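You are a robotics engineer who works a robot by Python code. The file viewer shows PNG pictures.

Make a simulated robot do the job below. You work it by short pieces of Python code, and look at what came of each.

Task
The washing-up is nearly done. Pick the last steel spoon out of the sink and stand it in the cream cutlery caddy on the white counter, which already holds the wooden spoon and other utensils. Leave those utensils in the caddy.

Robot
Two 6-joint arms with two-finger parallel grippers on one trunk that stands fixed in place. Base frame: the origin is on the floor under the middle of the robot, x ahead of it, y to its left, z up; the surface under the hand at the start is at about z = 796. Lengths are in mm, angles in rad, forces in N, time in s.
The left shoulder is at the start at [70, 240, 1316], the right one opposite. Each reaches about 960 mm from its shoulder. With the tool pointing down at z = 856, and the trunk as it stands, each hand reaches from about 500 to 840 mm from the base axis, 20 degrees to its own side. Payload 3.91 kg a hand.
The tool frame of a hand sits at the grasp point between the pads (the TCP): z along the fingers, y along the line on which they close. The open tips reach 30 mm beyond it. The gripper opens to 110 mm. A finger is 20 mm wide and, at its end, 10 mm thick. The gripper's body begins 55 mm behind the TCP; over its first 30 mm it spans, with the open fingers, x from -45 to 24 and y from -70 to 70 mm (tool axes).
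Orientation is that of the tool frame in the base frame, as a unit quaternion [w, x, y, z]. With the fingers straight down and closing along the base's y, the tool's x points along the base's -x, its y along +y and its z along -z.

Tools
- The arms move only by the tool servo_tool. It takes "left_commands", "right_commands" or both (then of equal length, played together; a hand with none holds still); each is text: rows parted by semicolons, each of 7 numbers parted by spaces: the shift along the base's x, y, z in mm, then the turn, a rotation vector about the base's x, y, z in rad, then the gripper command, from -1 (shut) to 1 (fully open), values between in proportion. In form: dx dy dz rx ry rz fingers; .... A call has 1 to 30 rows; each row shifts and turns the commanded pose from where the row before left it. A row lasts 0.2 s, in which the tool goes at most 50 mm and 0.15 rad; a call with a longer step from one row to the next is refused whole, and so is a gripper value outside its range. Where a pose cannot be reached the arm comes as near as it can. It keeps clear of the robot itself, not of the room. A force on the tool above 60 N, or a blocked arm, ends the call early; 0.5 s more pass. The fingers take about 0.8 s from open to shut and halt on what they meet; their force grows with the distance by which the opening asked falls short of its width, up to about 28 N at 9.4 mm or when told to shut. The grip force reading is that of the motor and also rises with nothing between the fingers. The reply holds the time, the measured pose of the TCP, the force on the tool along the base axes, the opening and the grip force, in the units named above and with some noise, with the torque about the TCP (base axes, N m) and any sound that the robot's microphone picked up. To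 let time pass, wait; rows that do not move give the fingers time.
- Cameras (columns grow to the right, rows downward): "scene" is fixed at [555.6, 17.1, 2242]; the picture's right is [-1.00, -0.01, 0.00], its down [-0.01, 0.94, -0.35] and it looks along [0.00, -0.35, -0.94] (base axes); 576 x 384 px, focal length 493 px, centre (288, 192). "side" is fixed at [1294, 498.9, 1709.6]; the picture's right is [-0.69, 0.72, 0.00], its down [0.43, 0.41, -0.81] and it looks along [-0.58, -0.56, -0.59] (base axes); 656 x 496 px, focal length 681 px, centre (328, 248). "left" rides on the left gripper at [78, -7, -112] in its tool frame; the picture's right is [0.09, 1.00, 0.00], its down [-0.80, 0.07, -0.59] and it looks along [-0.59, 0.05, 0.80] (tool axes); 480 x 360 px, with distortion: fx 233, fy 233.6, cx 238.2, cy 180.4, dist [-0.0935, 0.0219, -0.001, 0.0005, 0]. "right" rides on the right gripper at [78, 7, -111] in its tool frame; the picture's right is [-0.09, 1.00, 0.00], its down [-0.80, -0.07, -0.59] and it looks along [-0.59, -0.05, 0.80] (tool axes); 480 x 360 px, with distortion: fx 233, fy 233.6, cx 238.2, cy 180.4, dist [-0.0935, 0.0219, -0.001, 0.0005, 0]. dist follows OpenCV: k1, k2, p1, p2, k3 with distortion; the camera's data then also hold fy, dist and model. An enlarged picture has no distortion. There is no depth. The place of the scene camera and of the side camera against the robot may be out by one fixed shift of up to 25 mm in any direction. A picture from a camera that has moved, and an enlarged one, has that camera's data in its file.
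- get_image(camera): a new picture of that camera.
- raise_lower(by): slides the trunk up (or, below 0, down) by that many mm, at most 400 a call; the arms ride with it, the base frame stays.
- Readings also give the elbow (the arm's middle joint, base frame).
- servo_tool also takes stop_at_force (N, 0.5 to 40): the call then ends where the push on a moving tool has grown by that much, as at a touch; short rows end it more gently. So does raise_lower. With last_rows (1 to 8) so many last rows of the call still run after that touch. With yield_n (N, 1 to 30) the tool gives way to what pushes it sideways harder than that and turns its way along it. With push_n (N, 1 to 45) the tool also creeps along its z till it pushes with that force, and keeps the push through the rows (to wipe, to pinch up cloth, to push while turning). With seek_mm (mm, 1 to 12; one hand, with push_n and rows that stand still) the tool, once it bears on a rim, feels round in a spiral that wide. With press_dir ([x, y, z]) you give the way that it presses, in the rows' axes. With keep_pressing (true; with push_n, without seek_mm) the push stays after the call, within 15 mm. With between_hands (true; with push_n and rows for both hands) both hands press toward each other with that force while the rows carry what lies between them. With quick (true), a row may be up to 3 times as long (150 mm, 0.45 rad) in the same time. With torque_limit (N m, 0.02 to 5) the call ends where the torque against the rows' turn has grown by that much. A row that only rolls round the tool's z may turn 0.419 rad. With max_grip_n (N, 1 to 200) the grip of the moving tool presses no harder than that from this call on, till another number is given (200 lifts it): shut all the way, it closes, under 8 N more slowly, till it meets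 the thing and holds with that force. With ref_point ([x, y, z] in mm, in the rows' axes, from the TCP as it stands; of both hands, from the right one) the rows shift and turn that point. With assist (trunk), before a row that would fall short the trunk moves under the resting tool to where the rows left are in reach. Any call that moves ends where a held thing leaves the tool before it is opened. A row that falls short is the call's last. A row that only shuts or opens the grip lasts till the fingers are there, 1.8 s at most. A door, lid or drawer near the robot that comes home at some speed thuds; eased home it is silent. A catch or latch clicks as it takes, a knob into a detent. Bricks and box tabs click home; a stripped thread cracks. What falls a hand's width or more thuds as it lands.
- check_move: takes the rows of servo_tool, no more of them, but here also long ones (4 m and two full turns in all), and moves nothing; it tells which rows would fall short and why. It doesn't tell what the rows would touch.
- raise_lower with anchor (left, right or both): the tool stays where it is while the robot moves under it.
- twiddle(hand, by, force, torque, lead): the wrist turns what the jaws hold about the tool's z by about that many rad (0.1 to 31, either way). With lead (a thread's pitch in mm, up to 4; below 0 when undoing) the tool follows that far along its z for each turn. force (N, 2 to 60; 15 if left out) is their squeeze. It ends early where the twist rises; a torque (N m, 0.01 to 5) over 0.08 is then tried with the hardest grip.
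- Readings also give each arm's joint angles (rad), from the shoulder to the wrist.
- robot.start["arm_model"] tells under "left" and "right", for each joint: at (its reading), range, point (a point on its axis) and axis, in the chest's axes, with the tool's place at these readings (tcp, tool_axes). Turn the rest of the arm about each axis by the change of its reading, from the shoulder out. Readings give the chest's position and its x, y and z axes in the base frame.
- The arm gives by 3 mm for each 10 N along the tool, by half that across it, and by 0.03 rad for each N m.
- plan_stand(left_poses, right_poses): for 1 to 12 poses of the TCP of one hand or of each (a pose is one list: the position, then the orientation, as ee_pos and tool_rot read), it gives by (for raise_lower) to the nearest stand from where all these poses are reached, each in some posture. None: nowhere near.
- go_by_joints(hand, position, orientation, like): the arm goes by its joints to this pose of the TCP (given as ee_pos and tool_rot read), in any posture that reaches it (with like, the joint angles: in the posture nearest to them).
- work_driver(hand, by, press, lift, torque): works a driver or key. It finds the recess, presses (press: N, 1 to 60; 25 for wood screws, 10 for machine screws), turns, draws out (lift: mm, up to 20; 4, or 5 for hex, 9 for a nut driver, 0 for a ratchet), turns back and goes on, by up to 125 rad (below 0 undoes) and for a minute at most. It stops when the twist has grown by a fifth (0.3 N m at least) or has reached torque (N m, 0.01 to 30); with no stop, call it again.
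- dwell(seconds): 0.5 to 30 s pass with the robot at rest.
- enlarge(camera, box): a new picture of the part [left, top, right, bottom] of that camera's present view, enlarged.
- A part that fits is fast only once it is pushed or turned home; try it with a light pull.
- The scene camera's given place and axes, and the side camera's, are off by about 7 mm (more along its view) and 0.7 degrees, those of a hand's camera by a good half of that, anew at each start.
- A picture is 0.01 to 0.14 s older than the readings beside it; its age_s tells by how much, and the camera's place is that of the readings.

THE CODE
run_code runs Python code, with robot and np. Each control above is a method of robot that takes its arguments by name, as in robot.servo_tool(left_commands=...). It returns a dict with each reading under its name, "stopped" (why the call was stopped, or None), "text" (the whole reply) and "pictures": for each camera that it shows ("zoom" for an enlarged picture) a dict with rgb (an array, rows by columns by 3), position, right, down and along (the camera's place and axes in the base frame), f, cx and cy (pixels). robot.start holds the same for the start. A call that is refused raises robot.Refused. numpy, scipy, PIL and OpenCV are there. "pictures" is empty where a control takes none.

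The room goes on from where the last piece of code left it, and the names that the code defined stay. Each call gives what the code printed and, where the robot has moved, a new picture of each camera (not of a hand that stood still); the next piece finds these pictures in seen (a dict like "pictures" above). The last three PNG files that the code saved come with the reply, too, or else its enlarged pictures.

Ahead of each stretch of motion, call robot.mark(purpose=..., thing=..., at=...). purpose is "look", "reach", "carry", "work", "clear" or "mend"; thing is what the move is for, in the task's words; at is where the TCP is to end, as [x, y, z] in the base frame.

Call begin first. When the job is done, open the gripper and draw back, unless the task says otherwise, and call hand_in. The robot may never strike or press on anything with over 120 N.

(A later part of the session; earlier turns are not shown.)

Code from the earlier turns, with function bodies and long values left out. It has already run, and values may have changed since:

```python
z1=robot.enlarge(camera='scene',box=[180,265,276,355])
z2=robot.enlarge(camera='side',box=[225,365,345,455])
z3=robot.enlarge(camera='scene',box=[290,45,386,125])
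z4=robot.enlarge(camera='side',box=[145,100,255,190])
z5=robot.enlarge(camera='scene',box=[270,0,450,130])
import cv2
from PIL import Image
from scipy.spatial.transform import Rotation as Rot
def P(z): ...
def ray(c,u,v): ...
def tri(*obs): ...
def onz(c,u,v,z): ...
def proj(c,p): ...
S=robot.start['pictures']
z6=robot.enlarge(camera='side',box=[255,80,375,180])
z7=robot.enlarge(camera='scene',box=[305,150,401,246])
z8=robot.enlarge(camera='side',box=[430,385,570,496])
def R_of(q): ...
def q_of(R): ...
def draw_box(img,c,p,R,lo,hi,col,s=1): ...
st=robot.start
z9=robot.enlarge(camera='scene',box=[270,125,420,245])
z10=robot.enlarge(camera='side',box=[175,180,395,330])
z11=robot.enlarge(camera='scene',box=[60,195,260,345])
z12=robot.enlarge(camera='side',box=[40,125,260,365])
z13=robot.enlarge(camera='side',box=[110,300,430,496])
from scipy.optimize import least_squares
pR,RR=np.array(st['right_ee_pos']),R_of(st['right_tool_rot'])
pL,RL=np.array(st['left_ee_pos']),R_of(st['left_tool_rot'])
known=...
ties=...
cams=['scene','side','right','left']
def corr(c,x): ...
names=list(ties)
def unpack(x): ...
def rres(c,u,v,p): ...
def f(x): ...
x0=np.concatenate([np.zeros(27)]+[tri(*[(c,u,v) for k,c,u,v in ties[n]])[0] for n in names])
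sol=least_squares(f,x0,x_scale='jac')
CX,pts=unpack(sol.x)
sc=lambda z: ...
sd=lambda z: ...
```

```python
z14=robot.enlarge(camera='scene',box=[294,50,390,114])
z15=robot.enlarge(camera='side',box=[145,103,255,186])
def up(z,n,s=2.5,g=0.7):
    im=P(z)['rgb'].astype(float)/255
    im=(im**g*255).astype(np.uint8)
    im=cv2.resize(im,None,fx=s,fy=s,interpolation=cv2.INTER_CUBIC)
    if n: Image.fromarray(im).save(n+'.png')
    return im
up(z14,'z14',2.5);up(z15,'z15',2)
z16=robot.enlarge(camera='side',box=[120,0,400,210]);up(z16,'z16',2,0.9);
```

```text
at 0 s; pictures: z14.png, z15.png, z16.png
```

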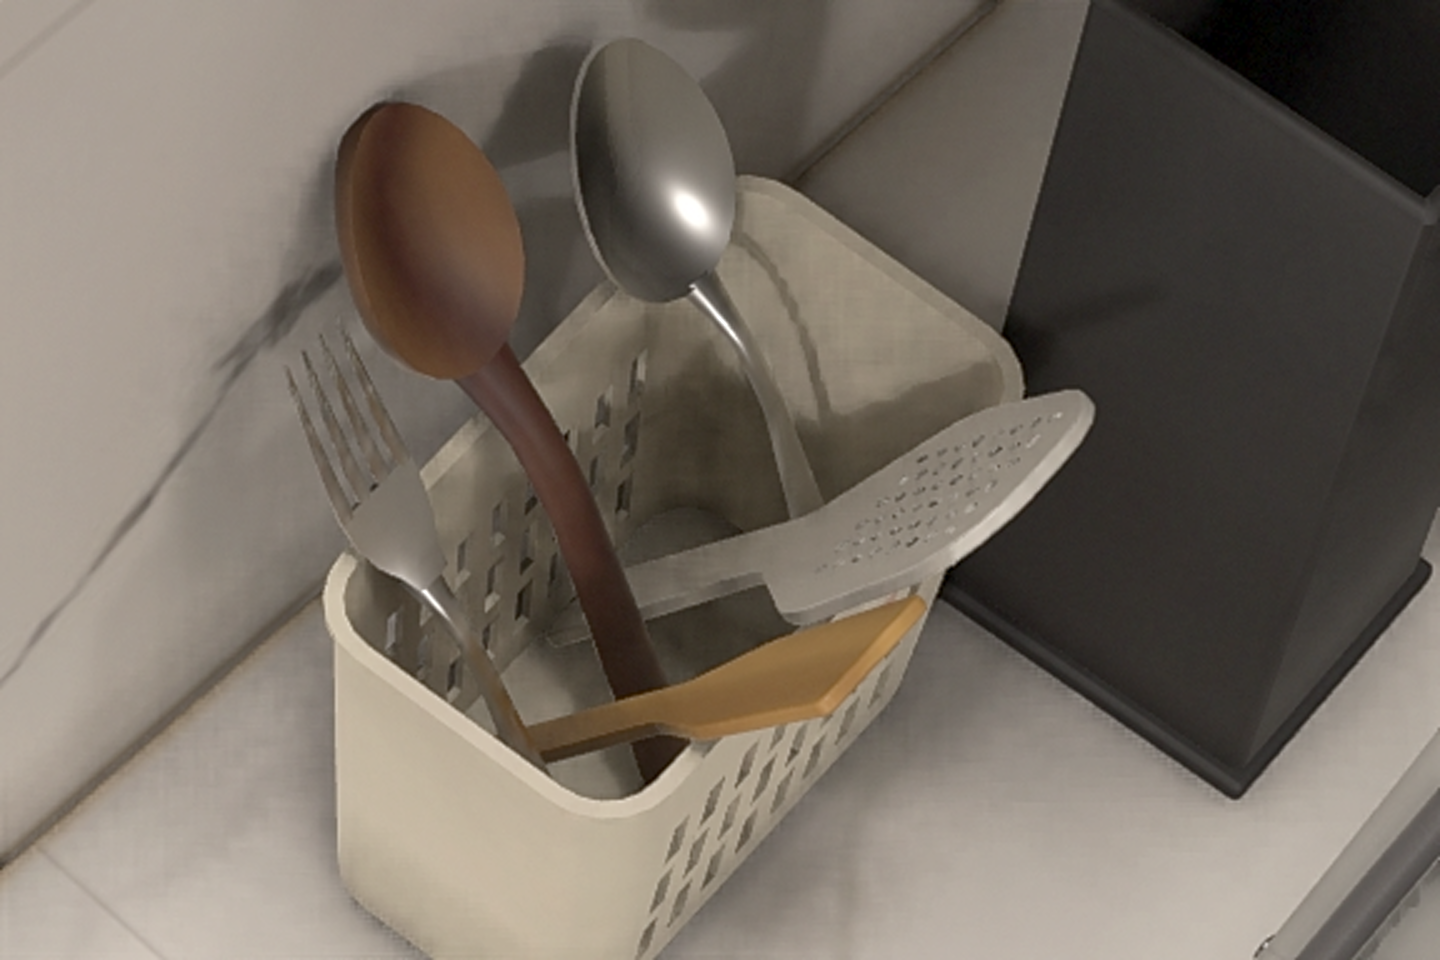

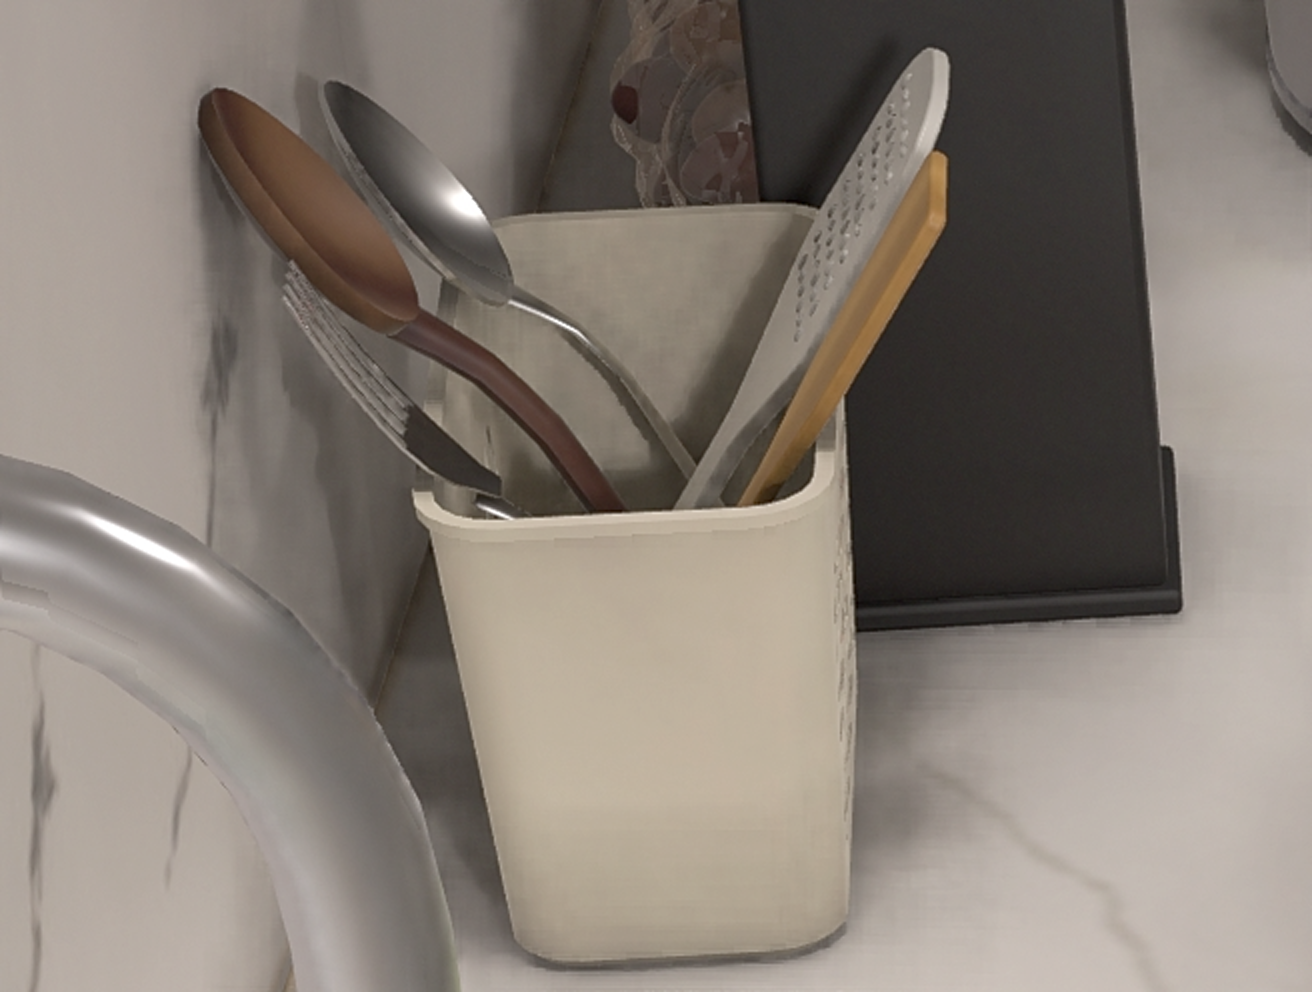

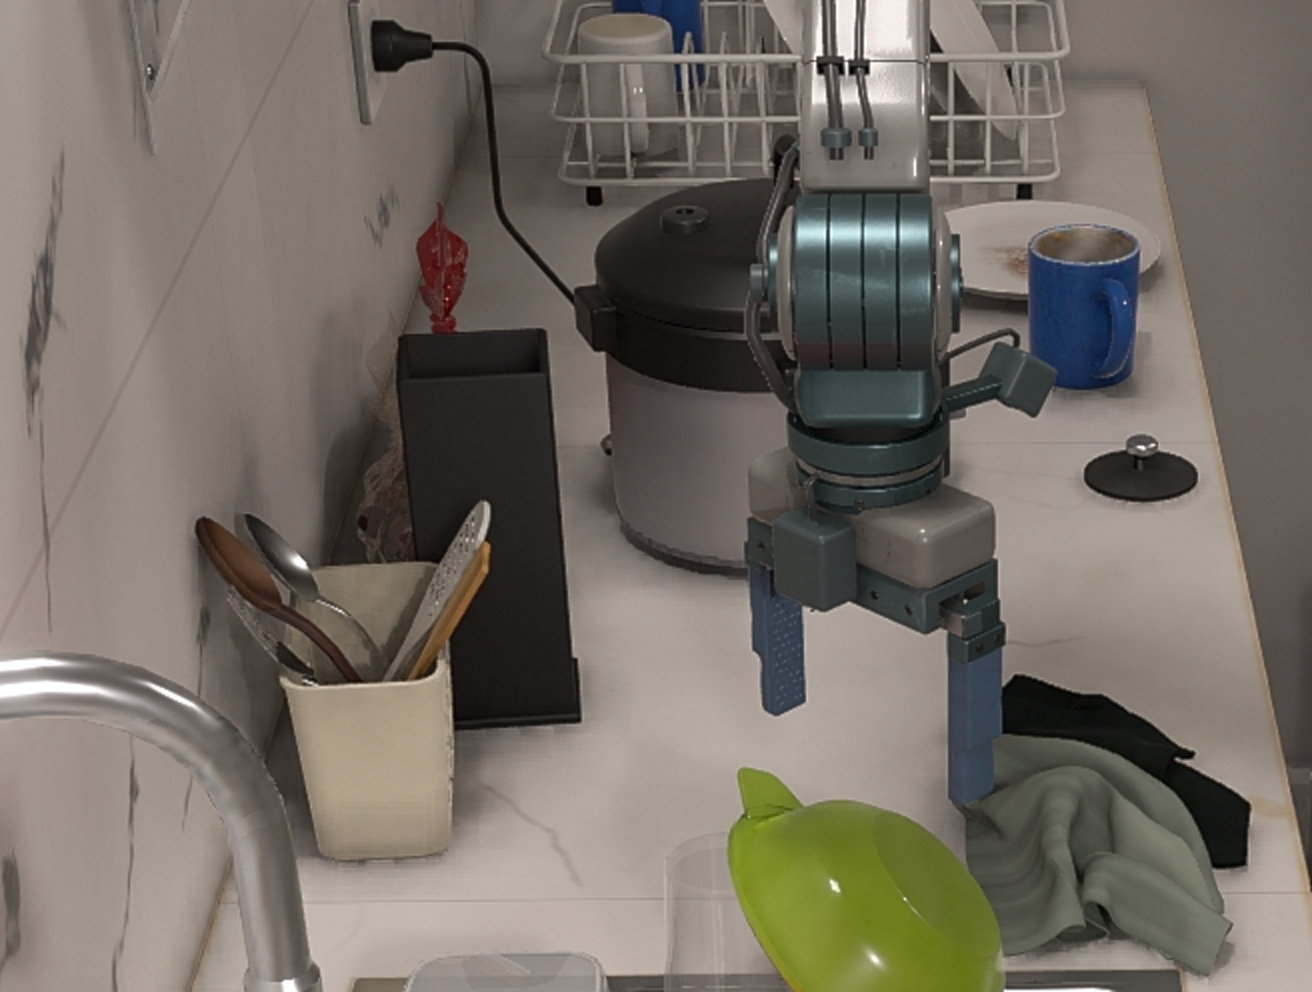

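```python
def dense(pl,n=200):
    pl=np.array(pl,float);t=np.r_[0,np.cumsum(np.linalg.norm(np.diff(pl,axis=0),axis=1))]
    tt=np.linspace(0,t[-1],n);return np.stack([np.interp(tt,t,pl[:,k]) for k in range(pl.shape[1])],1)
def match(cA,plA,cB,plB):
    out=[];B=dense(plB)
    for a in plA:
        best=None
        o1,d1=ray(cA,*a)
        es=[]
        for b in B:
            o2,d2=ray(cB,*b);n=np.cross(d1,d2);es.append(abs((o2-o1)@n)/np.linalg.norm(n))
        i=int(np.argmin(es));out.append((tri((cA,*a),(cB,*B[i]))[0],es[i]))
    return out
A14,B15=sc(z14),sd(z15)
rim_in=[(346,600),(352,630),(450,705),(565,790),(610,800),(650,785),(720,715),(1003,390),(995,355),(900,285),(775,197),(740,195),(620,290),(430,480),(355,565)]
rim=np.array([onz(A14,u/2.5,v/2.5,912) for u,v in rim_in])
print(rim)
e=rim[12]-rim[14];e2=rim[7]-rim[5];e3=rim[3]-rim[1]
print(np.degrees(np.arctan2(e[1],e[0])),np.degrees(np.arctan2(e2[1],e2[0])),np.degrees(np.arctan2(e3[1],e3[0])))
print('rimz',match(B15,np.array([(560,516),(700,510)])/2,A14,np.array([(352,630),(565,790)])/2.5), match(B15,np.array([(600,211),(720,205)])/2,A14,np.array([(790,188),(1005,340)])/2.5))
ca=np.array([-0.652,-0.758,0]);cb=np.array([-0.758,0.652,0]);C0=np.array([381,-852,0.])
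def cad(p): return np.array([(p-C0)@ca,(p-C0)@cb,p[2]])
print(np.array([cad(p) for p in rim]))
U={'wood':([(395,103),(480,360),(550,470),(600,590),(640,680),(670,770)],[(218,90),(410,325),(485,368),(550,430),(605,505)]),
'steel':([(625,40),(703,282),(745,345),(785,440),(805,510)],[(330,82),(510,297),(580,333),(640,400),(695,470)]),
'fork':([(310,340),(425,590),(465,640),(500,710),(540,770)],[(288,280),(490,497)]),
'slot':([(1088,398),(775,548),(620,595),(555,625)],[(935,50),(735,430),(690,505)]),
'spat':([(915,598),(690,700),(530,738)],[(938,155),(770,450),(745,503)])}
UU={}
for k,(a,b) in U.items():
    m=match(B15,np.array(b)/2,A14,np.array(a)/2.5);UU[k]=np.array([p for p,e in m])
    print(k,[(cad(p).round(0).tolist(),round(e,1)) for p,e in m])
print('slot end',cad(onz(A14,555/2.5,630/2.5,803)))
m=match(sd(z2),[(279,205),(310,209),(340,218),(380,236),(420,257),(470,282),(520,308),(571,330)],sc(z1),[(287,148),(288,152),(294,178),(302,210),(312,245),(323,280),(333,310),(334,314)])
HS=np.array([p for p,e in m]);print(HS,[round(e,1) for p,e in m])
print('block',tri((sc(z5),308,146),(sd(z16),398/2,378/2)),tri((sc(z5),375,191),(sd(z16),550/2,373/2)),tri((sc(z5),413,148),(sd(z16),545/2,328/2)))
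print('bracket',tri((sc(z5),196,35),(sd(z16),153/2,153/2)))
print('shelf corner',[onz(sc(z5),294,82,z) for z in (1300,1350,1400,1450)],[onz(sc(z5),190,0,z) for z in (1300,1350,1400,1450)])
print('gtab top',tri((corr(S['right'],CX['right']),293/3,292/3),(sd(z16),740/2,768/2)))
```

```text
[[ 452.901 -822.816  912.   ]
 [ 451.758 -815.653  912.   ]
 [ 431.731 -798.064  912.   ]
 [ 408.406 -778.301  912.   ]
 [ 399.186 -776.069  912.   ]
 [ 390.836 -779.697  912.   ]
 [ 375.859 -796.406  912.   ]
 [ 313.645 -875.581  912.   ]
 [ 314.948 -884.17   912.   ]
 [ 334.335 -901.215  912.   ]
 [ 360.096 -922.805  912.   ]
 [ 367.539 -923.203  912.   ]
 [ 393.757 -899.164  912.   ]
 [ 434.873 -851.997  912.   ]
 [ 450.901 -831.245  912.   ]]
-130.07532484608097 -128.8359588595261 139.25282464527635
rimz [(array([ 437.901, -804.033,  911.521]), np.float64(0.044715463957956725)), (array([ 415.936, -785.216,  911.39 ]), np.float64(0.06383695731103788))] [(array([ 343.622, -914.07 ,  911.886]), np.float64(0.05007997756623856)), (array([ 323.451, -896.951,  912.026]), np.float64(0.08495709279471181))]
[[-69.001 -35.473 912.   ]
 [-73.686 -29.937 912.   ]
 [-73.96   -3.288 912.   ]
 [-73.732  27.278 912.   ]
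 [-69.413  35.722 912.   ]
 [-61.219  39.685 912.   ]
 [-38.788  40.144 912.   ]
 [ 61.79   35.68  912.   ]
 [ 67.451  29.093 912.   ]
 [ 67.731   3.284 912.   ]
 [ 67.299 -30.32  912.   ]
 [ 62.748 -36.221 912.   ]
 [ 27.433 -40.421 912.   ]
 [-35.127 -40.834 912.   ]
 [-61.307 -39.452 912.   ]]
wood [([-9.0, -79.0, 981.0], np.float64(0.1)), ([-15.0, -45.0, 928.0], np.float64(0.2)), ([-16.0, -30.0, 918.0], np.float64(0.3)), ([-16.0, -19.0, 903.0], np.float64(0.1)), ([-15.0, -9.0, 884.0], np.float64(0.1))]
steel [([50.0, -64.0, 955.0], np.float64(0.8)), ([45.0, -31.0, 905.0], np.float64(0.0)), ([44.0, -17.0, 896.0], np.float64(0.0)), ([43.0, -5.0, 879.0], np.float64(0.1)), ([42.0, 5.0, 862.0], np.float64(0.1))]
fork [([-51.0, -64.0, 957.0], np.float64(0.0)), ([-52.0, -28.0, 906.0], np.float64(0.2))]
slot [([41.0, 66.0, 961.0], np.float64(2.9)), ([25.0, 16.0, 880.0], np.float64(0.0)), ([19.0, 5.0, 865.0], np.float64(0.0))]
spat [([-21.0, 69.0, 965.0], np.float64(1.8)), ([-42.0, 30.0, 908.0], np.float64(0.0)), ([-38.0, 23.0, 894.0], np.float64(0.1))]
slot end [ 12.838 -33.048 803.   ]
[[ 724.209 -202.237  681.72 ]
 [ 720.421 -190.074  686.138]
 [ 716.851 -178.032  687.963]
 [ 712.254 -162.638  687.017]
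 [ 707.4   -147.697  683.981]
 [ 701.152 -129.399  680.475]
 [ 694.73  -111.371  676.142]
 [ 687.936  -93.356  673.666]] [np.float64(0.0), np.float64(0.2), np.float64(0.2), np.float64(0.1), np.float64(0.0), np.float64(0.1), np.float64(0.1), np.float64(0.1)]
block (array([ 310.806, -897.32 , 1018.302]), [0.4, 0.4]) (array([ 246.066, -845.808, 1016.663]), [0.8, 0.8]) (array([ 204.637, -898.3  , 1016.278]), [0.0, 0.0])
bracket (array([ 437.776, -903.803, 1171.877]), [0.4, 0.4])
shelf corner [array([ 375.065, -750.701, 1300.   ]), array([ 384.556, -710.772, 1350.   ]), array([ 394.046, -670.843, 1400.   ]), array([ 403.537, -630.913, 1450.   ])] [array([ 455.575, -829.822, 1300.   ]), array([ 460.814, -785.715, 1350.   ]), array([ 466.053, -741.607, 1400.   ]), array([ 471.292, -697.499, 1450.   ])]
gtab top (array([ 363.042, -570.547,  921.029]), [0.0, 0.0])
at 0 s; pictures: none, as the robot has not moved
```

```python
AM=st['arm_model']
def fk(q,h='right',dz=0,chest=None):
    m=AM[h];Rm=np.eye(3);t=np.zeros(3);pts=[];axs=[]
    for i in range(7):
        p=np.array(m['point'][i]);a=np.array(m['axis'][i])
        pts.append(Rm@p+t);axs.append(Rm@a)
        if np.linalg.norm(a)>0:
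            Ri=Rot.from_rotvec(a/np.linalg.norm(a)*(q[i]-m['at'][i])).as_matrix()
            t=t+Rm@(p-Ri@p);Rm=Rm@Ri
    Cc=np.array(st['chest axes']).T;c=np.array(st['chest position'])+[0,0,dz]
    tcp=Cc@(Rm@np.array(m['tcp'])+t)+c
    return tcp,Cc@Rm@np.array(m['tool_axes']).T,np.array([Cc@p+c for p in pts]),np.array([Cc@a for a in axs])
idx=[0,1,3,4,5,6]
def ik(p,R,q0,h='right',dz=0):
    rg=np.array(AM[h]['range'])[idx]
    def f(x):
        q=np.zeros(7);q[idx]=x;t,Rr,_,_=fk(q,h,dz)
        return np.r_[t-p,200*Rot.from_matrix(Rr@R.T).as_rotvec()]
    s=least_squares(f,np.clip(np.array(q0)[idx],rg[:,0]+1e-3,rg[:,1]-1e-3),bounds=(rg[:,0],rg[:,1]))
    q=np.zeros(7);q[idx]=s.x;return q,np.linalg.norm(s.fun)
q0=np.array(st['right_joint angles']);print(fk(q0))
def boxes(w):
    B=[]
    for s in(1,-1):
        for (x,t,z0,z1) in((10,10,5,30),(10,15,-42,5),(12,15,-55,-42)):
            y=sorted([s*w/2,s*(w/2+t)]);B.append(((-x,y[0],z0),(x,y[1],z1)))
    B+=[((-24,-58,-102),(24,58,-55)),((-45,-18,-100),(-24,18,-58)),((-36,-36,-150),(36,36,-102)),((68,-10,-140),(104,24,-102)),((36,-2,-135),(70,12,-118))]
    return B
for nm,z,cf in (('a',z16,sd),('b',z7,sc)):
    img=up(z,None,2,1)
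    for lo,hi in boxes(110): draw_box(img,cf(z),pR,RR,lo,hi,(255,255,0),2)
    w=fk(q0)[2][5];c=cf(z);uv=proj(c,w)*2;r=45*c['f']*2/((w-c['position'])@c['along'])
    cv2.circle(img,tuple(int(x) for x in uv),int(r),(0,255,0),1)
    Image.fromarray(img).save(f'ov_{nm}.png')
print('red top',tri((sc(z9),130/2,668/2),(sd(z10),542/2,460/2)))
print([onz(sd(z10),u/2,v/2,795) for u,v in[(540,872),(300,790),(160,600),(888,610),(800,785)]])
print([onz(sc(z11),u/2,v/2,795) for u,v in[(945,180),(1000,330),(1140,405)]])
print('basin rim',np.array([onz(sc(z11),u/2,v/2,790) for u,v in[(490,600),(540,470),(650,360),(760,285),(860,258),(950,285),(1060,380),(1150,480)]]))
print(np.array([onz(sd(z13),u/2,v/2,790) for u,v in[(265,650),(300,440),(370,335),(500,275),(700,262),(900,272),(1030,335),(1090,470),(1095,650),(1030,790),(600,865),(340,815)]]))
```

```text
(array([ 394.075, -435.905, 1027.577]), array([[-1.   , -0.002,  0.002],
       [-0.002,  1.   ,  0.   ],
       [-0.002,  0.   , -1.   ]]), array([[  70.536, -165.488, 1316.282],
       [  70.551, -239.688, 1316.286],
       [  99.381, -350.855, 1360.535],
       [ 183.153, -610.094, 1452.805],
       [ 259.819, -564.345, 1377.257],
       [ 393.817, -436.038, 1217.58 ],
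       [ 393.831, -435.97 , 1162.579]]), array([[ 0.   , -1.   ,  0.   ],
       [-0.839, -0.   ,  0.545],
       [ 0.   ,  0.   ,  0.   ],
       [ 0.492,  0.429,  0.758],
       [ 0.547,  0.524, -0.652],
       [ 0.692, -0.721,  0.001],
       [ 0.002,  0.   , -1.   ]]))
red top (array([ 576.94 , -378.928,  883.589]), [0.2, 0.2])
[array([ 655.31, -299.83,  795.  ]), array([ 683.967, -390.04 ,  795.   ]), array([ 652.064, -508.423,  795.   ]), array([ 474.134, -313.779,  795.   ]), array([ 564.235, -268.53 ,  795.   ])]
[array([ 710.128, -400.443,  795.   ]), array([ 674.108, -310.304,  795.   ]), array([ 591.808, -267.109,  795.   ])]
basin rim [[ 955.199 -155.173  790.   ]
 [ 934.409 -228.031  790.   ]
 [ 877.017 -292.05   790.   ]
 [ 816.339 -337.029  790.   ]
 [ 758.612 -353.768  790.   ]
 [ 704.879 -337.97   790.   ]
 [ 638.628 -282.249  790.   ]
 [ 585.429 -224.968  790.   ]]
[[ 920.801 -237.444  790.   ]
 [ 837.576 -325.656  790.   ]
 [ 773.362 -357.63   790.   ]
 [ 703.955 -345.672  790.   ]
 [ 630.613 -282.492  790.   ]
 [ 568.529 -207.096  790.   ]
 [ 558.001 -132.319  790.   ]
 [ 604.712  -55.24   790.   ]
 [ 681.388   12.973  790.   ]
 [ 753.229   40.317  790.   ]
 [ 894.509  -56.569  790.   ]
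 [ 949.793 -148.011  790.   ]]
at 0 s; pictures: ov_a.png, ov_b.png
```

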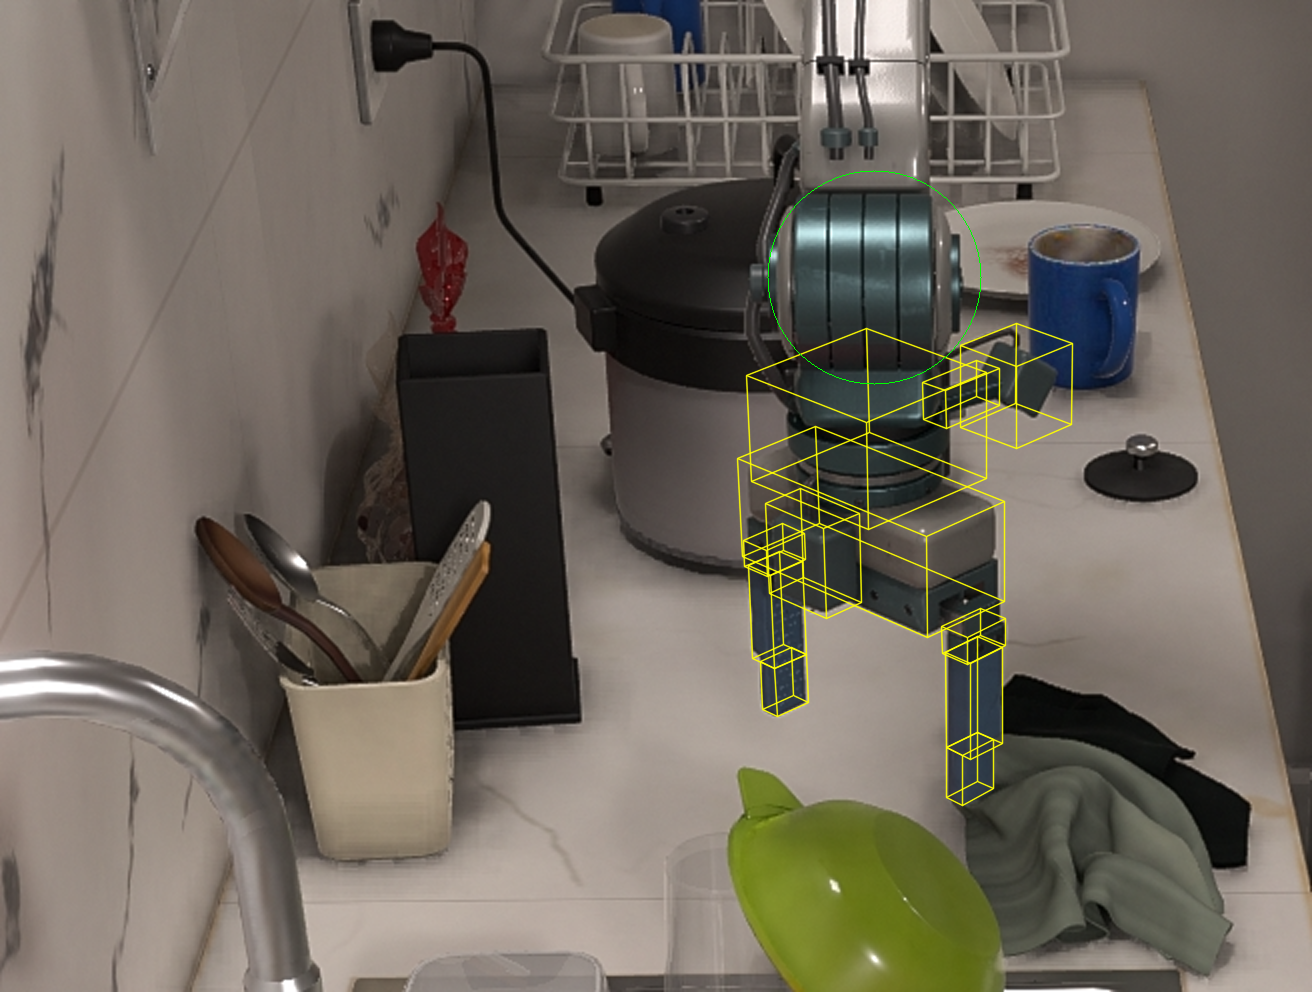

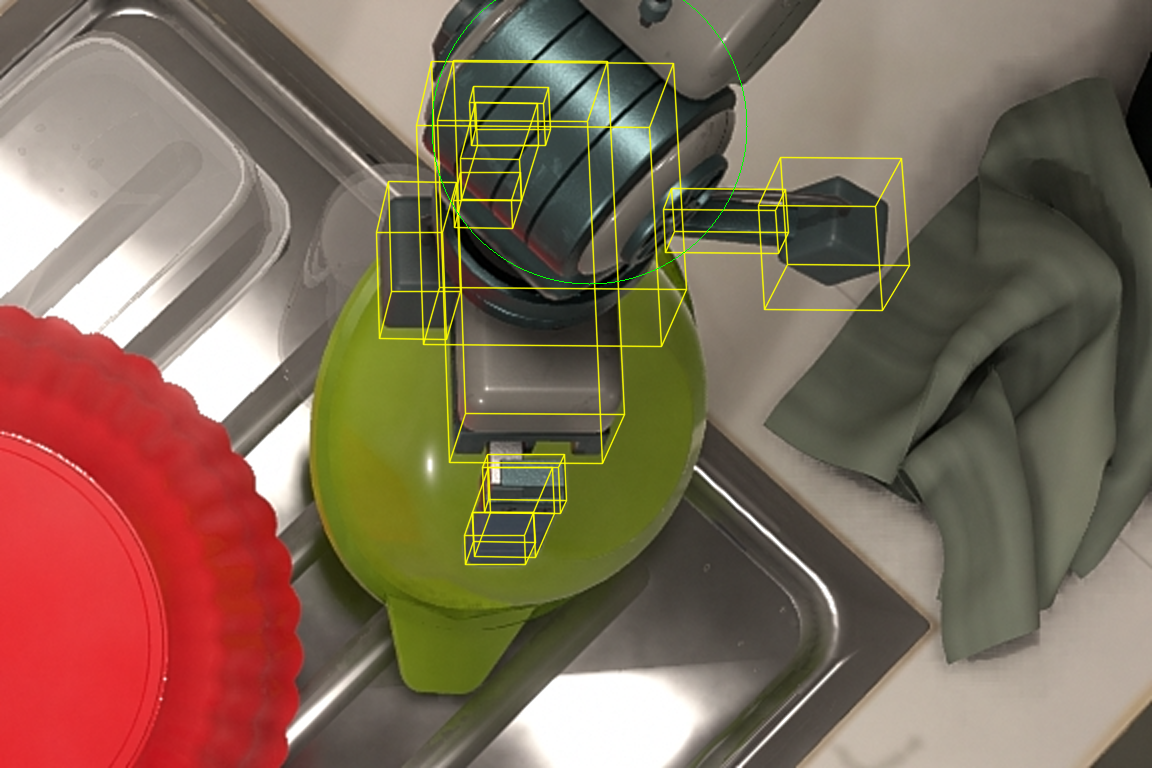

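```python
sdir=HS[-1]-HS[0];sdir[2]=0;sdir/=np.linalg.norm(sdir);Z=np.array([0,0,1.])
END=HS[-1].copy()
def grasp_pose(a,corner=107,zc=676):
    a=np.radians(a);z=-np.cos(a)*Z+np.sin(a)*sdir;x=np.cos(a)*sdir+np.sin(a)*Z
    R=np.stack([x,np.cross(z,x),z],1)
    c=END-corner*sdir;c[2]=zc
    return c-R@[-10,0,30],R
red=[]
for r,z,t in [(0,886,1),(30,886,1),(66,886,1),(82,876,.9),(97,860,.7),(108,842,.5),(118,820,.3),(128,797,0)]:
    c=np.array([583,-392])*(1-t)+np.array([577,-379])*t
    for th in np.linspace(0,2*np.pi,72): red.append([c[0]+r*np.cos(th),c[1]+r*np.sin(th),z])
red=np.array(red)
def segd(Pts,a,b):
    d=b-a;t=np.clip((Pts-a)@d/(d@d),0,1);return np.linalg.norm(Pts-a-t[:,None]*d,axis=1).min()
print(sdir)
for a in (15,20,25,30,35):
    p,R=grasp_pose(a)
    for dz in(-70,-90,-110,-130,-160):
        q,e=ik(p,R,[.8,.1,0,.5,0,-1.4,1],dz=dz)
        _,_,J,_=fk(q,dz=dz)
        print(a,dz,p.round(0),q.round(2),round(e,1),'wrist',J[5].round(0),'elbow',J[3].round(0),'clear',round(segd(red,J[4],J[5])-36))
```

```text
[-0.316  0.949  0.   ]
15 -70 [ 721. -193.  708.] [ 0.84  0.    0.    0.52  0.25 -1.44  1.21] 0.0 wrist [ 737. -240.  891.] elbow [ 389. -240.  988.] clear 39
15 -90 [ 721. -193.  708.] [ 0.82  0.    0.    0.62  0.25 -1.52  1.23] 0.0 wrist [ 737. -240.  891.] elbow [ 383. -240.  960.] clear 33
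15 -110 [ 721. -193.  708.] [ 0.8   0.    0.    0.7   0.25 -1.59  1.24] 0.0 wrist [ 737. -240.  891.] elbow [ 379. -240.  935.] clear 26
15 -130 [ 721. -193.  708.] [ 0.79  0.    0.    0.77  0.25 -1.65  1.26] 0.0 wrist [ 737. -240.  891.] elbow [ 377. -240.  913.] clear 20
15 -160 [ 721. -193.  708.] [ 0.79  0.    0.    0.86  0.25 -1.73  1.28] 0.0 wrist [ 737. -240.  891.] elbow [ 376. -240.  882.] clear 14
20 -70 [ 722. -196.  708.] [ 0.89  0.02  0.    0.4   0.35 -1.42  1.16] 0.0 wrist [ 743. -257.  886.] elbow [ 402. -249. 1004.] clear 32
20 -90 [ 722. -196.  708.] [ 0.85  0.02  0.    0.53  0.34 -1.51  1.19] 0.0 wrist [ 743. -257.  886.] elbow [ 392. -250.  972.] clear 23
20 -110 [ 722. -196.  708.] [ 0.83  0.02  0.    0.63  0.34 -1.58  1.21] 0.0 wrist [ 743. -257.  886.] elbow [ 387. -250.  945.] clear 16
20 -130 [ 722. -196.  708.] [ 0.82  0.03  0.    0.71  0.35 -1.65  1.24] 0.0 wrist [ 743. -257.  886.] elbow [ 384. -250.  921.] clear 10
20 -160 [ 722. -196.  708.] [ 0.81  0.03  0.    0.8   0.35 -1.73  1.27] 0.0 wrist [ 743. -257.  886.] elbow [ 382. -250.  889.] clear 0
25 -70 [ 723. -198.  707.] [ 1.03  0.05  0.    0.1   0.44 -1.32  1.06] 0.2 wrist [ 748. -275.  880.] elbow [ 431. -258. 1051.] clear 35
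25 -90 [ 723. -198.  707.] [ 0.91  0.05  0.    0.41  0.44 -1.49  1.14] 0.0 wrist [ 748. -275.  880.] elbow [ 405. -259.  989.] clear 16
25 -110 [ 723. -198.  707.] [ 0.87  0.05  0.    0.54  0.44 -1.57  1.17] 0.0 wrist [ 748. -275.  880.] elbow [ 397. -259.  958.] clear 7
25 -130 [ 723. -198.  707.] [ 0.85  0.05  0.    0.63  0.44 -1.64  1.21] 0.0 wrist [ 748. -275.  880.] elbow [ 392. -260.  931.] clear -1
25 -160 [ 723. -198.  707.] [ 0.84  0.05  0.    0.74  0.45 -1.73  1.25] 0.0 wrist [ 748. -275.  880.] elbow [ 388. -260.  897.] clear -10
30 -70 [ 724. -201.  707.] [ 1.02  0.07  0.    0.1   0.53 -1.34  1.02] 7.3 wrist [ 745. -290.  875.] elbow [ 429. -266. 1049.] clear 24
30 -90 [ 724. -201.  707.] [ 1.04  0.07  0.    0.1   0.53 -1.39  1.03] 0.3 wrist [ 753. -291.  872.] elbow [ 434. -267. 1038.] clear 21
30 -110 [ 724. -201.  707.] [ 0.93  0.07  0.    0.4   0.52 -1.55  1.12] 0.0 wrist [ 754. -291.  872.] elbow [ 410. -268.  977.] clear 2
30 -130 [ 724. -201.  707.] [ 0.89  0.07  0.    0.53  0.53 -1.63  1.16] 0.0 wrist [ 754. -291.  872.] elbow [ 402. -268.  945.] clear -9
30 -160 [ 724. -201.  707.] [ 0.87  0.07  0.    0.66  0.54 -1.72  1.22] 0.0 wrist [ 754. -291.  872.] elbow [ 396. -269.  907.] clear -19
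35 -70 [ 725. -203.  706.] [ 1.01  0.08  0.    0.1   0.61 -1.37  0.98] 14.9 wrist [ 741. -304.  870.] elbow [ 427. -274. 1046.] clear 13
35 -90 [ 725. -203.  706.] [ 1.03  0.09  0.    0.1   0.61 -1.41  1.  ] 7.9 wrist [ 749. -305.  866.] elbow [ 432. -275. 1035.] clear 10
35 -110 [ 725. -203.  706.] [ 1.06  0.09  0.    0.1   0.6  -1.46  1.01] 1.2 wrist [ 758. -307.  863.] elbow [ 436. -275. 1023.] clear 8
35 -130 [ 725. -203.  706.] [ 0.95  0.09  0.    0.38  0.61 -1.6   1.1 ] 0.0 wrist [ 759. -307.  862.] elbow [ 415. -276.  966.] clear -12
35 -160 [ 725. -203.  706.] [ 0.91  0.09  0.    0.55  0.62 -1.71  1.18] 0.0 wrist [ 759. -307.  862.] elbow [ 404. -278.  921.] clear -29
at 0 s; pictures: none, as the robot has not moved
```

```python
from scipy.spatial import cKDTree
def W(c): 
    c=np.atleast_2d(np.array(c,float));return C0+c[:,:1]*ca+c[:,1:2]*cb+c[:,2:]*Z
def strip(pl,ws,th,n=70):
    D=dense(np.c_[np.array(pl,float),np.array(ws)*1e-3],n);out=[]
    for i,d in enumerate(D):
        t=D[min(i+1,n-1),:3]-D[max(i-1,0),:3];t/=np.linalg.norm(t)
        wv=np.array([1.,0,0])-t*t[0];wv/=np.linalg.norm(wv);nv=np.cross(t,wv);w=d[3]*1e3
        for s in np.linspace(-w/2,w/2,max(3,int(w/2.5))):
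            for k in(-th/2,th/2): out.append(d[:3]+s*wv+k*nv)
    return W(out)
def plane_poly(poly,p1,p2):
    # back-project scene pixels on the plane through (b,z) p1,p2 that contains the a axis
    A=W([0,*p1])[0];B=W([0,*p2])[0];n=np.cross(ca,B-A);out=[]
    for u,v in poly:
        o,d=ray(A14,u/2.5,v/2.5);out.append(cad(o+d*((A-o)@n)/(d@n)))
    return np.array(out)
print(plane_poly([(620,570),(800,518),(860,485),(950,422),(1080,392),(1088,410),(1030,485),(945,558),(785,612),(765,572),(635,607),(560,635)],(-33,803),(66,961)).round(0))
print(plane_poly([(525,725),(690,683),(770,640),(912,598),(825,702),(695,725),(660,722),(540,750)],(-33,803),(69,965)).round(0))
ut={'wood':strip([(-9,-79,981),(-10,-74,973),(-12,-62,955),(-14,-51,937),(-15,-45,928),(-16,-30,918),(-16,-19,903),(-15,-9,884),(-14,30,803)],[12,36,47,36,16,13,13,14,16],7),
'steel':strip([(50,-64,955),(49,-59,948),(48,-48,930),(46,-36,913),(45,-31,905),(44,-17,896),(43,-5,879),(42,5,862),(40,32,803)],[10,30,40,30,8,6,7,10,13],3),
'fork':strip([(-51,-64,957),(-52,-42,920),(-52,-28,906),(-52,-15,896),(-52,5,862),(-52,32,803)],[20,26,8,6,10,13],3),
'slot':strip([(41,66,961),(39,58,948),(30,28,900),(27,22,890),(13,-33,803)],[25,48,48,16,16],6),
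'spat':strip([(-36,66,961),(-36,40,920),(-36,28,900),(-36,-33,803)],[32,28,15,15],6)}
rimc=np.array([cad(p) for p in rim]);rimd=dense(np.r_[rimc,rimc[:1]],160)
wallp=[]
for z in np.arange(800,913,4):
    t=(912-z)/112;q=rimd.copy();q[:,0]=(q[:,0]+3)*(1-t*7/70)-3;q[:,1]*=(1-t*6/40);q[:,2]=z;wallp.append(q)
q=rimd.copy();q[:,0]=(q[:,0]+3)*(75/70)-3;q[:,1]*=45/40;wallp.append(q)
ut['caddy']=W(np.concatenate(wallp))
b1,b2,b3=np.array([310.8,-897.3]),np.array([246,-845.8]),np.array([204.6,-898.3])
bl=dense([b1,b2,b3,b1+b3-b2,b1],60)
ut['block']=np.concatenate([np.c_[bl,np.full(60,z)] for z in np.arange(1018,800,-5)])
for nm,z,c,s in(('a',z14,A14,2.5),('b',z15,B15,2)):
    img=up(z,None,s)
    for k,col in zip(['wood','steel','fork','slot','spat'],[(255,0,0),(0,255,0),(0,0,255),(255,0,255),(0,255,255)]):
        for p in ut[k][::3]: cv2.circle(img,tuple(int(x) for x in proj(c,p)*s),1,col,-1)
    Image.fromarray(img).save(f'ov_{nm}.png')
```

```text
[[ 33. -31. 806.]
 [ 31.  12. 874.]
 [ 38.  20. 888.]
 [ 54.  29. 903.]
 [ 49.  59. 950.]
 [ 39.  66. 961.]
 [ 14.  70. 967.]
 [ -7.  65. 960.]
 [-10.  35. 911.]
 [ 11.  17. 883.]
 [ 12. -14. 834.]
 [ 10. -30. 808.]]
[[-28. -12. 836.]
 [-29.  26. 897.]
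 [-20.  38. 915.]
 [-19.  66. 961.]
 [-52.  70. 966.]
 [-47.  40. 918.]
 [-42.  29. 901.]
 [-41.   0. 856.]]
at 0 s; pictures: ov_a.png, ov_b.png
```

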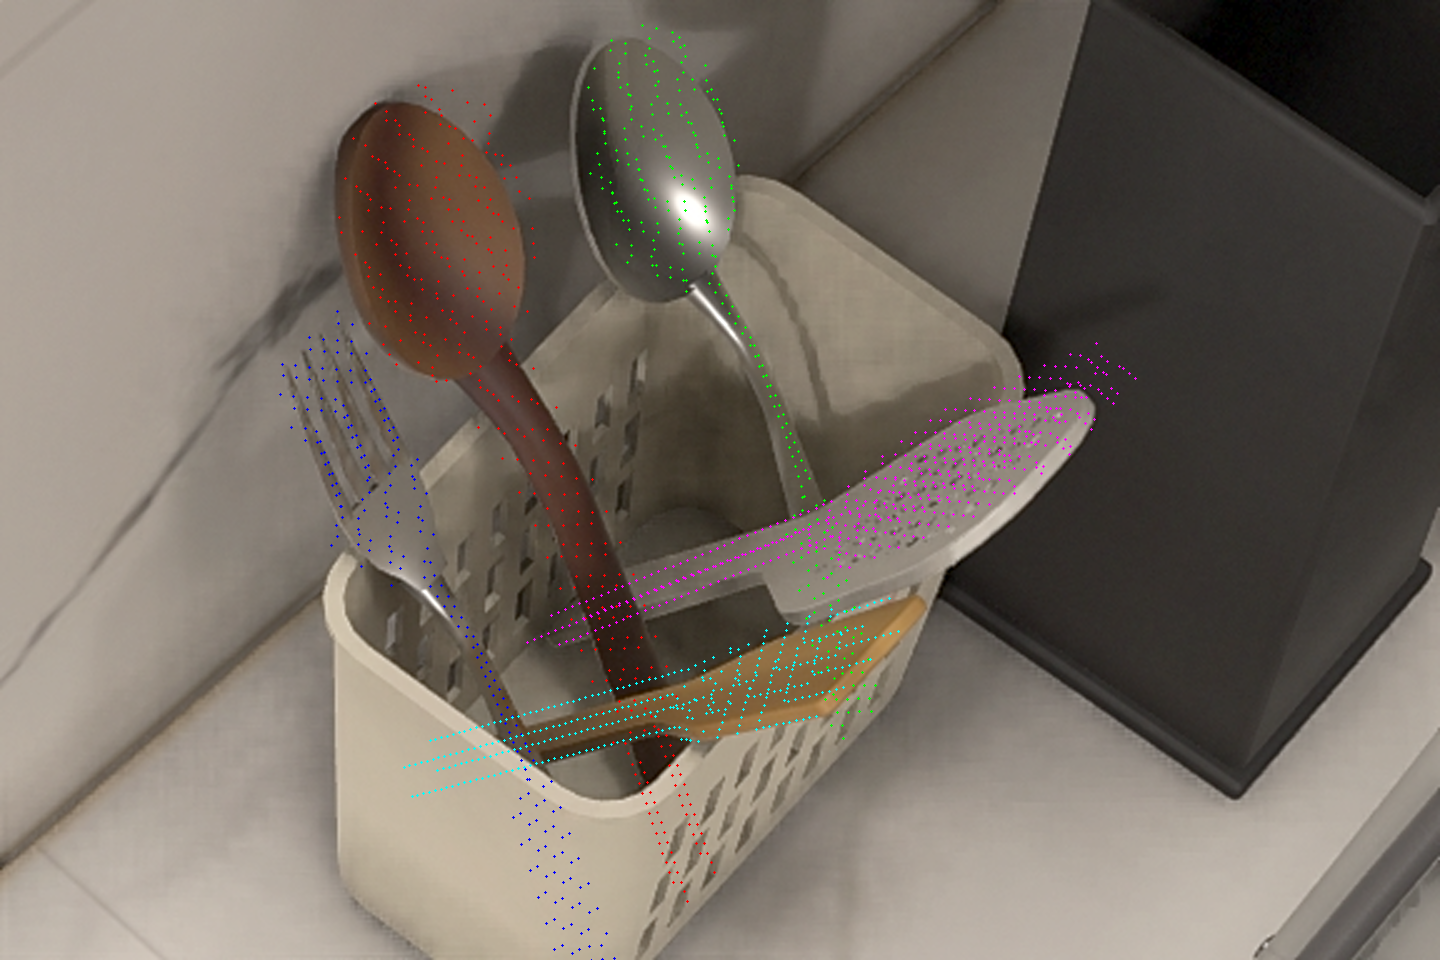

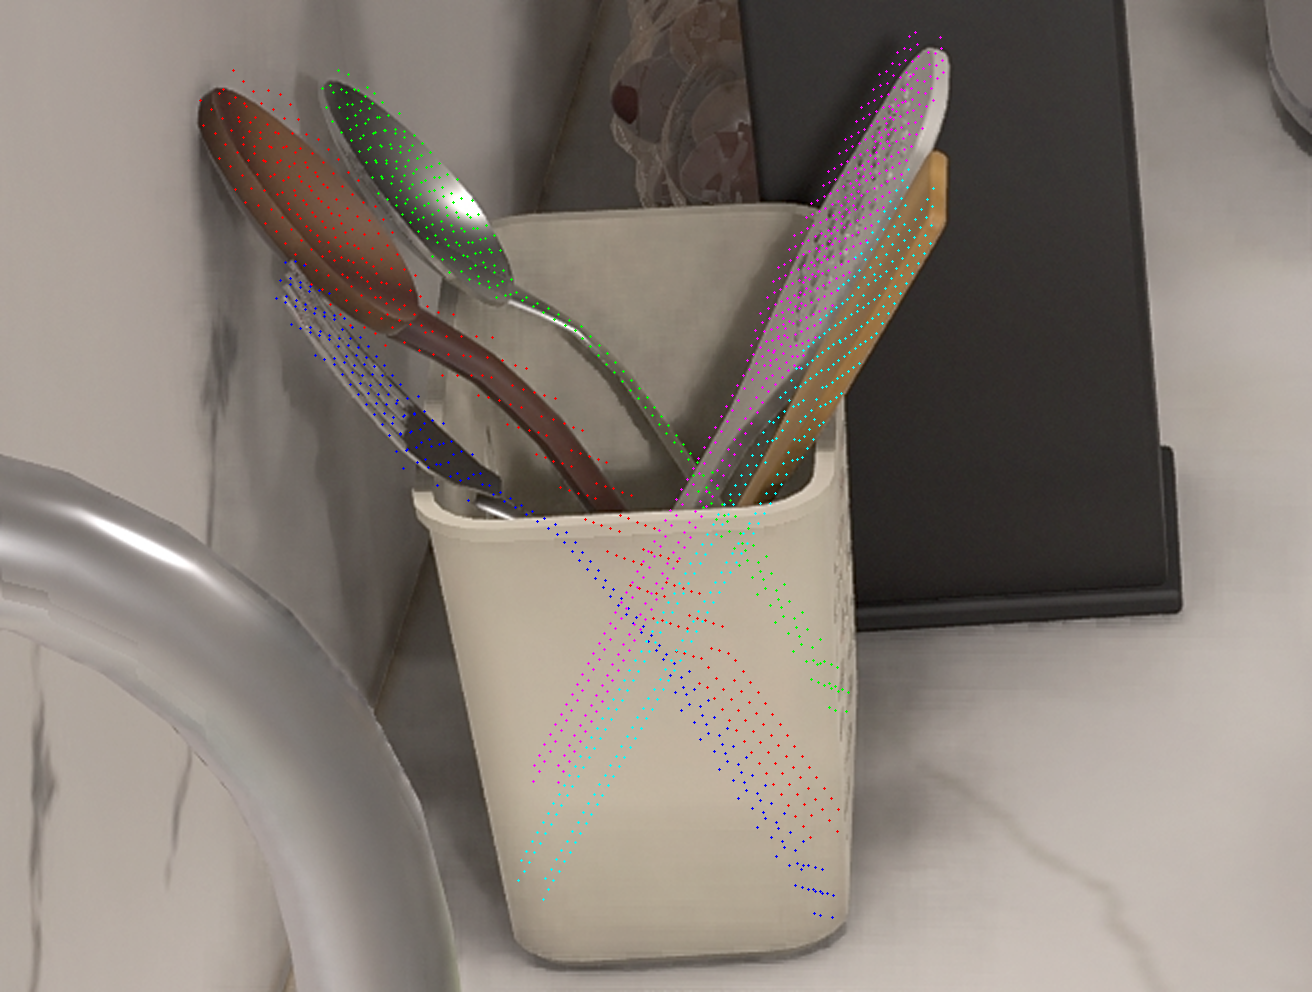

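```python
ut['wood']=strip([(-15,-79,982),(-16,-74,974),(-16,-62,956),(-17,-51,938),(-17,-45,929),(-18,-30,918),(-18,-19,903),(-18,-9,884),(-18,30,803)],[12,36,47,36,16,12,12,13,16],6)
ut['steel']=strip([(44,-64,957),(44,-59,950),(43,-48,932),(43,-36,914),(43,-31,906),(42,-17,897),(42,-5,879),(42,5,862),(41,32,803)],[10,30,40,30,8,6,7,10,13],3)
ut['slot']=strip([(21,70,966),(21,62,954),(21,33,908),(21,20,887),(20,-33,803)],[40,58,58,18,18],5)
ut['spat']=strip([(-36,70,966),(-36,40,918),(-36,28,899),(-36,-33,803)],[32,28,15,15],6)
ENV=np.concatenate(list(ut.values()));LAB=np.concatenate([[k]*len(v) for k,v in ut.items()]);T=cKDTree(ENV)
wdir=np.cross(Z,sdir)
def spoon_pts():
    prof=[(0,673.6,5),(12,675,13),(38,680.5,10),(57,684,7),(73,687,6),(89,688,6),(102,686,6),(115,681.7,8),(124,681,30),(145,680.5,40),(168,680,32),(181,680,8)]
    D=dense(np.array(prof)*[1,1,1e-3],60);out=[]
    for s,z,w in D:
        for k in np.linspace(-.5,.5,5):
            p=END-s*sdir+k*w*1e3*wdir;p[2]=z-(9*np.sin(np.pi*(s-115)/66)*(1-4*k*k) if s>115 else 0);out.append(p)
    return np.array(out)
pg,Rg=grasp_pose(20)
SP=(spoon_pts()-pg)@Rg
def boxdist(Pl,B):
    d=np.full(len(Pl),1e9)
    for lo,hi in B:
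        lo,hi=np.array(lo),np.array(hi);q=np.abs(Pl-(lo+hi)/2)-(hi-lo)/2
        d=np.minimum(d,np.linalg.norm(np.maximum(q,0),axis=1)+np.minimum(q.max(1),0))
    return d
def Rtool(yaw,pitch,roll=0):
    y,p=np.radians(yaw),np.radians(pitch);h=np.cos(y)*ca-np.sin(y)*cb;h/=np.linalg.norm(h)
    z=np.cos(p)*h-np.sin(p)*Z;x=-np.sin(p)*h-np.cos(p)*Z
    return Rot.from_rotvec(h*np.radians(roll)).as_matrix()@np.stack([x,np.cross(z,x),z],1)
def evalp(x,zend,verbose=False,w=16):
    R=Rtool(*x[2:]);p=W([x[0],x[1],zend])[0]-R@SP[2]
    dg=boxdist((ENV-p)@R,boxes(w));ds,ii=T.query(SP@R.T+p)
    if verbose: return dict(x=np.round(x,0),hand=(round(dg.min(),1),LAB[dg.argmin()]),spoon=(round(ds.min(),1),LAB[ii[ds.argmin()]]),tip=cad(p+R@[0,0,30]).round(0),stip=cad(p+R@SP[-3]).round(0),tcp=p.round(0))
    return min(dg.min()*0.7,ds.min()-1)
from scipy.optimize import minimize
import time;t0=time.time()
for zend in(803,815,825):
    for yaw in(15,35,55,75,90):
        best=None
        for pit,e0 in((42,(-4,8)),(48,(0,24))):
            s=minimize(lambda y:-evalp([y[0],y[1],yaw,y[2],y[3]],zend),[*e0,pit,0],method='Nelder-Mead',options=dict(maxfev=70,initial_simplex=np.array([*e0,pit,0])+np.r_[np.zeros((1,4)),np.eye(4)*5]))
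            if best is None or s.fun<best.fun:best=s
        y=best.x;print(zend,evalp([y[0],y[1],yaw,y[2],y[3]],zend,True))
print(time.time()-t0)
```

```text
803 {'x': array([-4.,  5., 15., 51., -4.]), 'hand': (np.float64(-1.8), np.str_('spat')), 'spoon': (np.float64(0.8), np.str_('slot')), 'tip': array([ 39., -12., 889.]), 'stip': array([ 79., -27., 961.]), 'tcp': array([ 374., -873.,  913.])}
803 {'x': array([ 2., 11., 35., 49., -8.]), 'hand': (np.float64(-2.5), np.str_('wood')), 'spoon': (np.float64(0.5), np.str_('steel')), 'tip': array([ 29., -24., 890.]), 'stip': array([ 56., -56., 963.]), 'tcp': array([ 385., -871.,  913.])}
803 {'x': array([ 2., 27., 55., 57., -8.]), 'hand': (np.float64(-1.0), np.str_('slot')), 'spoon': (np.float64(0.4), np.str_('caddy')), 'tip': array([ 24., -24., 884.]), 'stip': array([ 45., -70., 950.]), 'tcp': array([ 383., -869.,  908.])}
803 {'x': array([ -9.,  15.,  75.,  49., -11.]), 'hand': (np.float64(-0.6), np.str_('slot')), 'spoon': (np.float64(0.9), np.str_('wood')), 'tip': array([-14., -30., 890.]), 'stip': array([-16., -73., 961.]), 'tcp': array([ 405., -843.,  912.])}
803 {'x': array([-9., 13., 90., 51., -5.]), 'hand': (np.float64(0.4), np.str_('caddy')), 'spoon': (np.float64(1.3), np.str_('caddy')), 'tip': array([-17., -32., 889.]), 'stip': array([-23., -74., 961.]), 'tcp': array([ 403., -846.,  913.])}
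815 {'x': array([-0.,  7., 15., 46., -6.]), 'hand': (np.float64(0.5), np.str_('spat')), 'spoon': (np.float64(1.3), np.str_('slot')), 'tip': array([ 33., -11., 905.]), 'stip': array([ 66., -28., 980.]), 'tcp': array([ 379., -867.,  926.])}
815 {'x': array([  1.,  30.,  35.,  49., -14.]), 'hand': (np.float64(0.6), np.str_('spat')), 'spoon': (np.float64(1.4), np.str_('slot')), 'tip': array([ 24., -12., 901.]), 'stip': array([ 46., -49., 972.]), 'tcp': array([ 382., -859.,  923.])}
815 {'x': array([  1.,  29.,  55.,  55., -10.]), 'hand': (np.float64(0.5), np.str_('wood')), 'spoon': (np.float64(1.1), np.str_('steel')), 'tip': array([ 19., -21., 898.]), 'stip': array([ 37., -65., 966.]), 'tcp': array([ 384., -862.,  922.])}
815 {'x': array([ 2., 19., 75., 53., -2.]), 'hand': (np.float64(0.5), np.str_('caddy')), 'spoon': (np.float64(1.3), np.str_('steel')), 'tip': array([ 12., -29., 900.]), 'stip': array([ 21., -73., 970.]), 'tcp': array([ 386., -864.,  924.])}
815 {'x': array([ 3., 21., 90., 51.,  3.]), 'hand': (np.float64(1.4), np.str_('wood')), 'spoon': (np.float64(1.8), np.str_('wood')), 'tip': array([  8., -24., 902.]), 'stip': array([ 11., -66., 973.]), 'tcp': array([ 379., -862.,  925.])}
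825 {'x': array([-5., 11., 15., 45., -8.]), 'hand': (np.float64(5.9), np.str_('fork')), 'spoon': (np.float64(6.1), np.str_('slot')), 'tip': array([ 27., -11., 915.]), 'stip': array([ 58., -29., 990.]), 'tcp': array([ 383., -861.,  936.])}
825 {'x': array([-4., 10., 35., 47., -5.]), 'hand': (np.float64(5.2), np.str_('slot')), 'spoon': (np.float64(4.8), np.str_('slot')), 'tip': array([ 24., -19., 914.]), 'stip': array([ 50., -46., 988.]), 'tcp': array([ 384., -862.,  936.])}
825 {'x': array([  2.,  29.,  55.,  52., -10.]), 'hand': (np.float64(3.6), np.str_('slot')), 'spoon': (np.float64(3.4), np.str_('slot')), 'tip': array([ 16., -18., 910.]), 'stip': array([ 30., -61., 980.]), 'tcp': array([ 384., -857.,  933.])}
825 {'x': array([-1., 23., 75., 52.,  1.]), 'hand': (np.float64(4.0), np.str_('slot')), 'spoon': (np.float64(3.8), np.str_('slot')), 'tip': array([ 12., -23., 911.]), 'stip': array([ 24., -65., 981.]), 'tcp': array([ 380., -861.,  934.])}
825 {'x': array([-0., 24., 90., 48.,  1.]), 'hand': (np.float64(3.1), np.str_('wood')), 'spoon': (np.float64(4.9), np.str_('wood')), 'tip': array([  1., -17., 914.]), 'stip': array([  2., -56., 987.]), 'tcp': array([ 378., -851.,  936.])}
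22.452598571777344
at 0 s; pictures: none, as the robot has not moved
```

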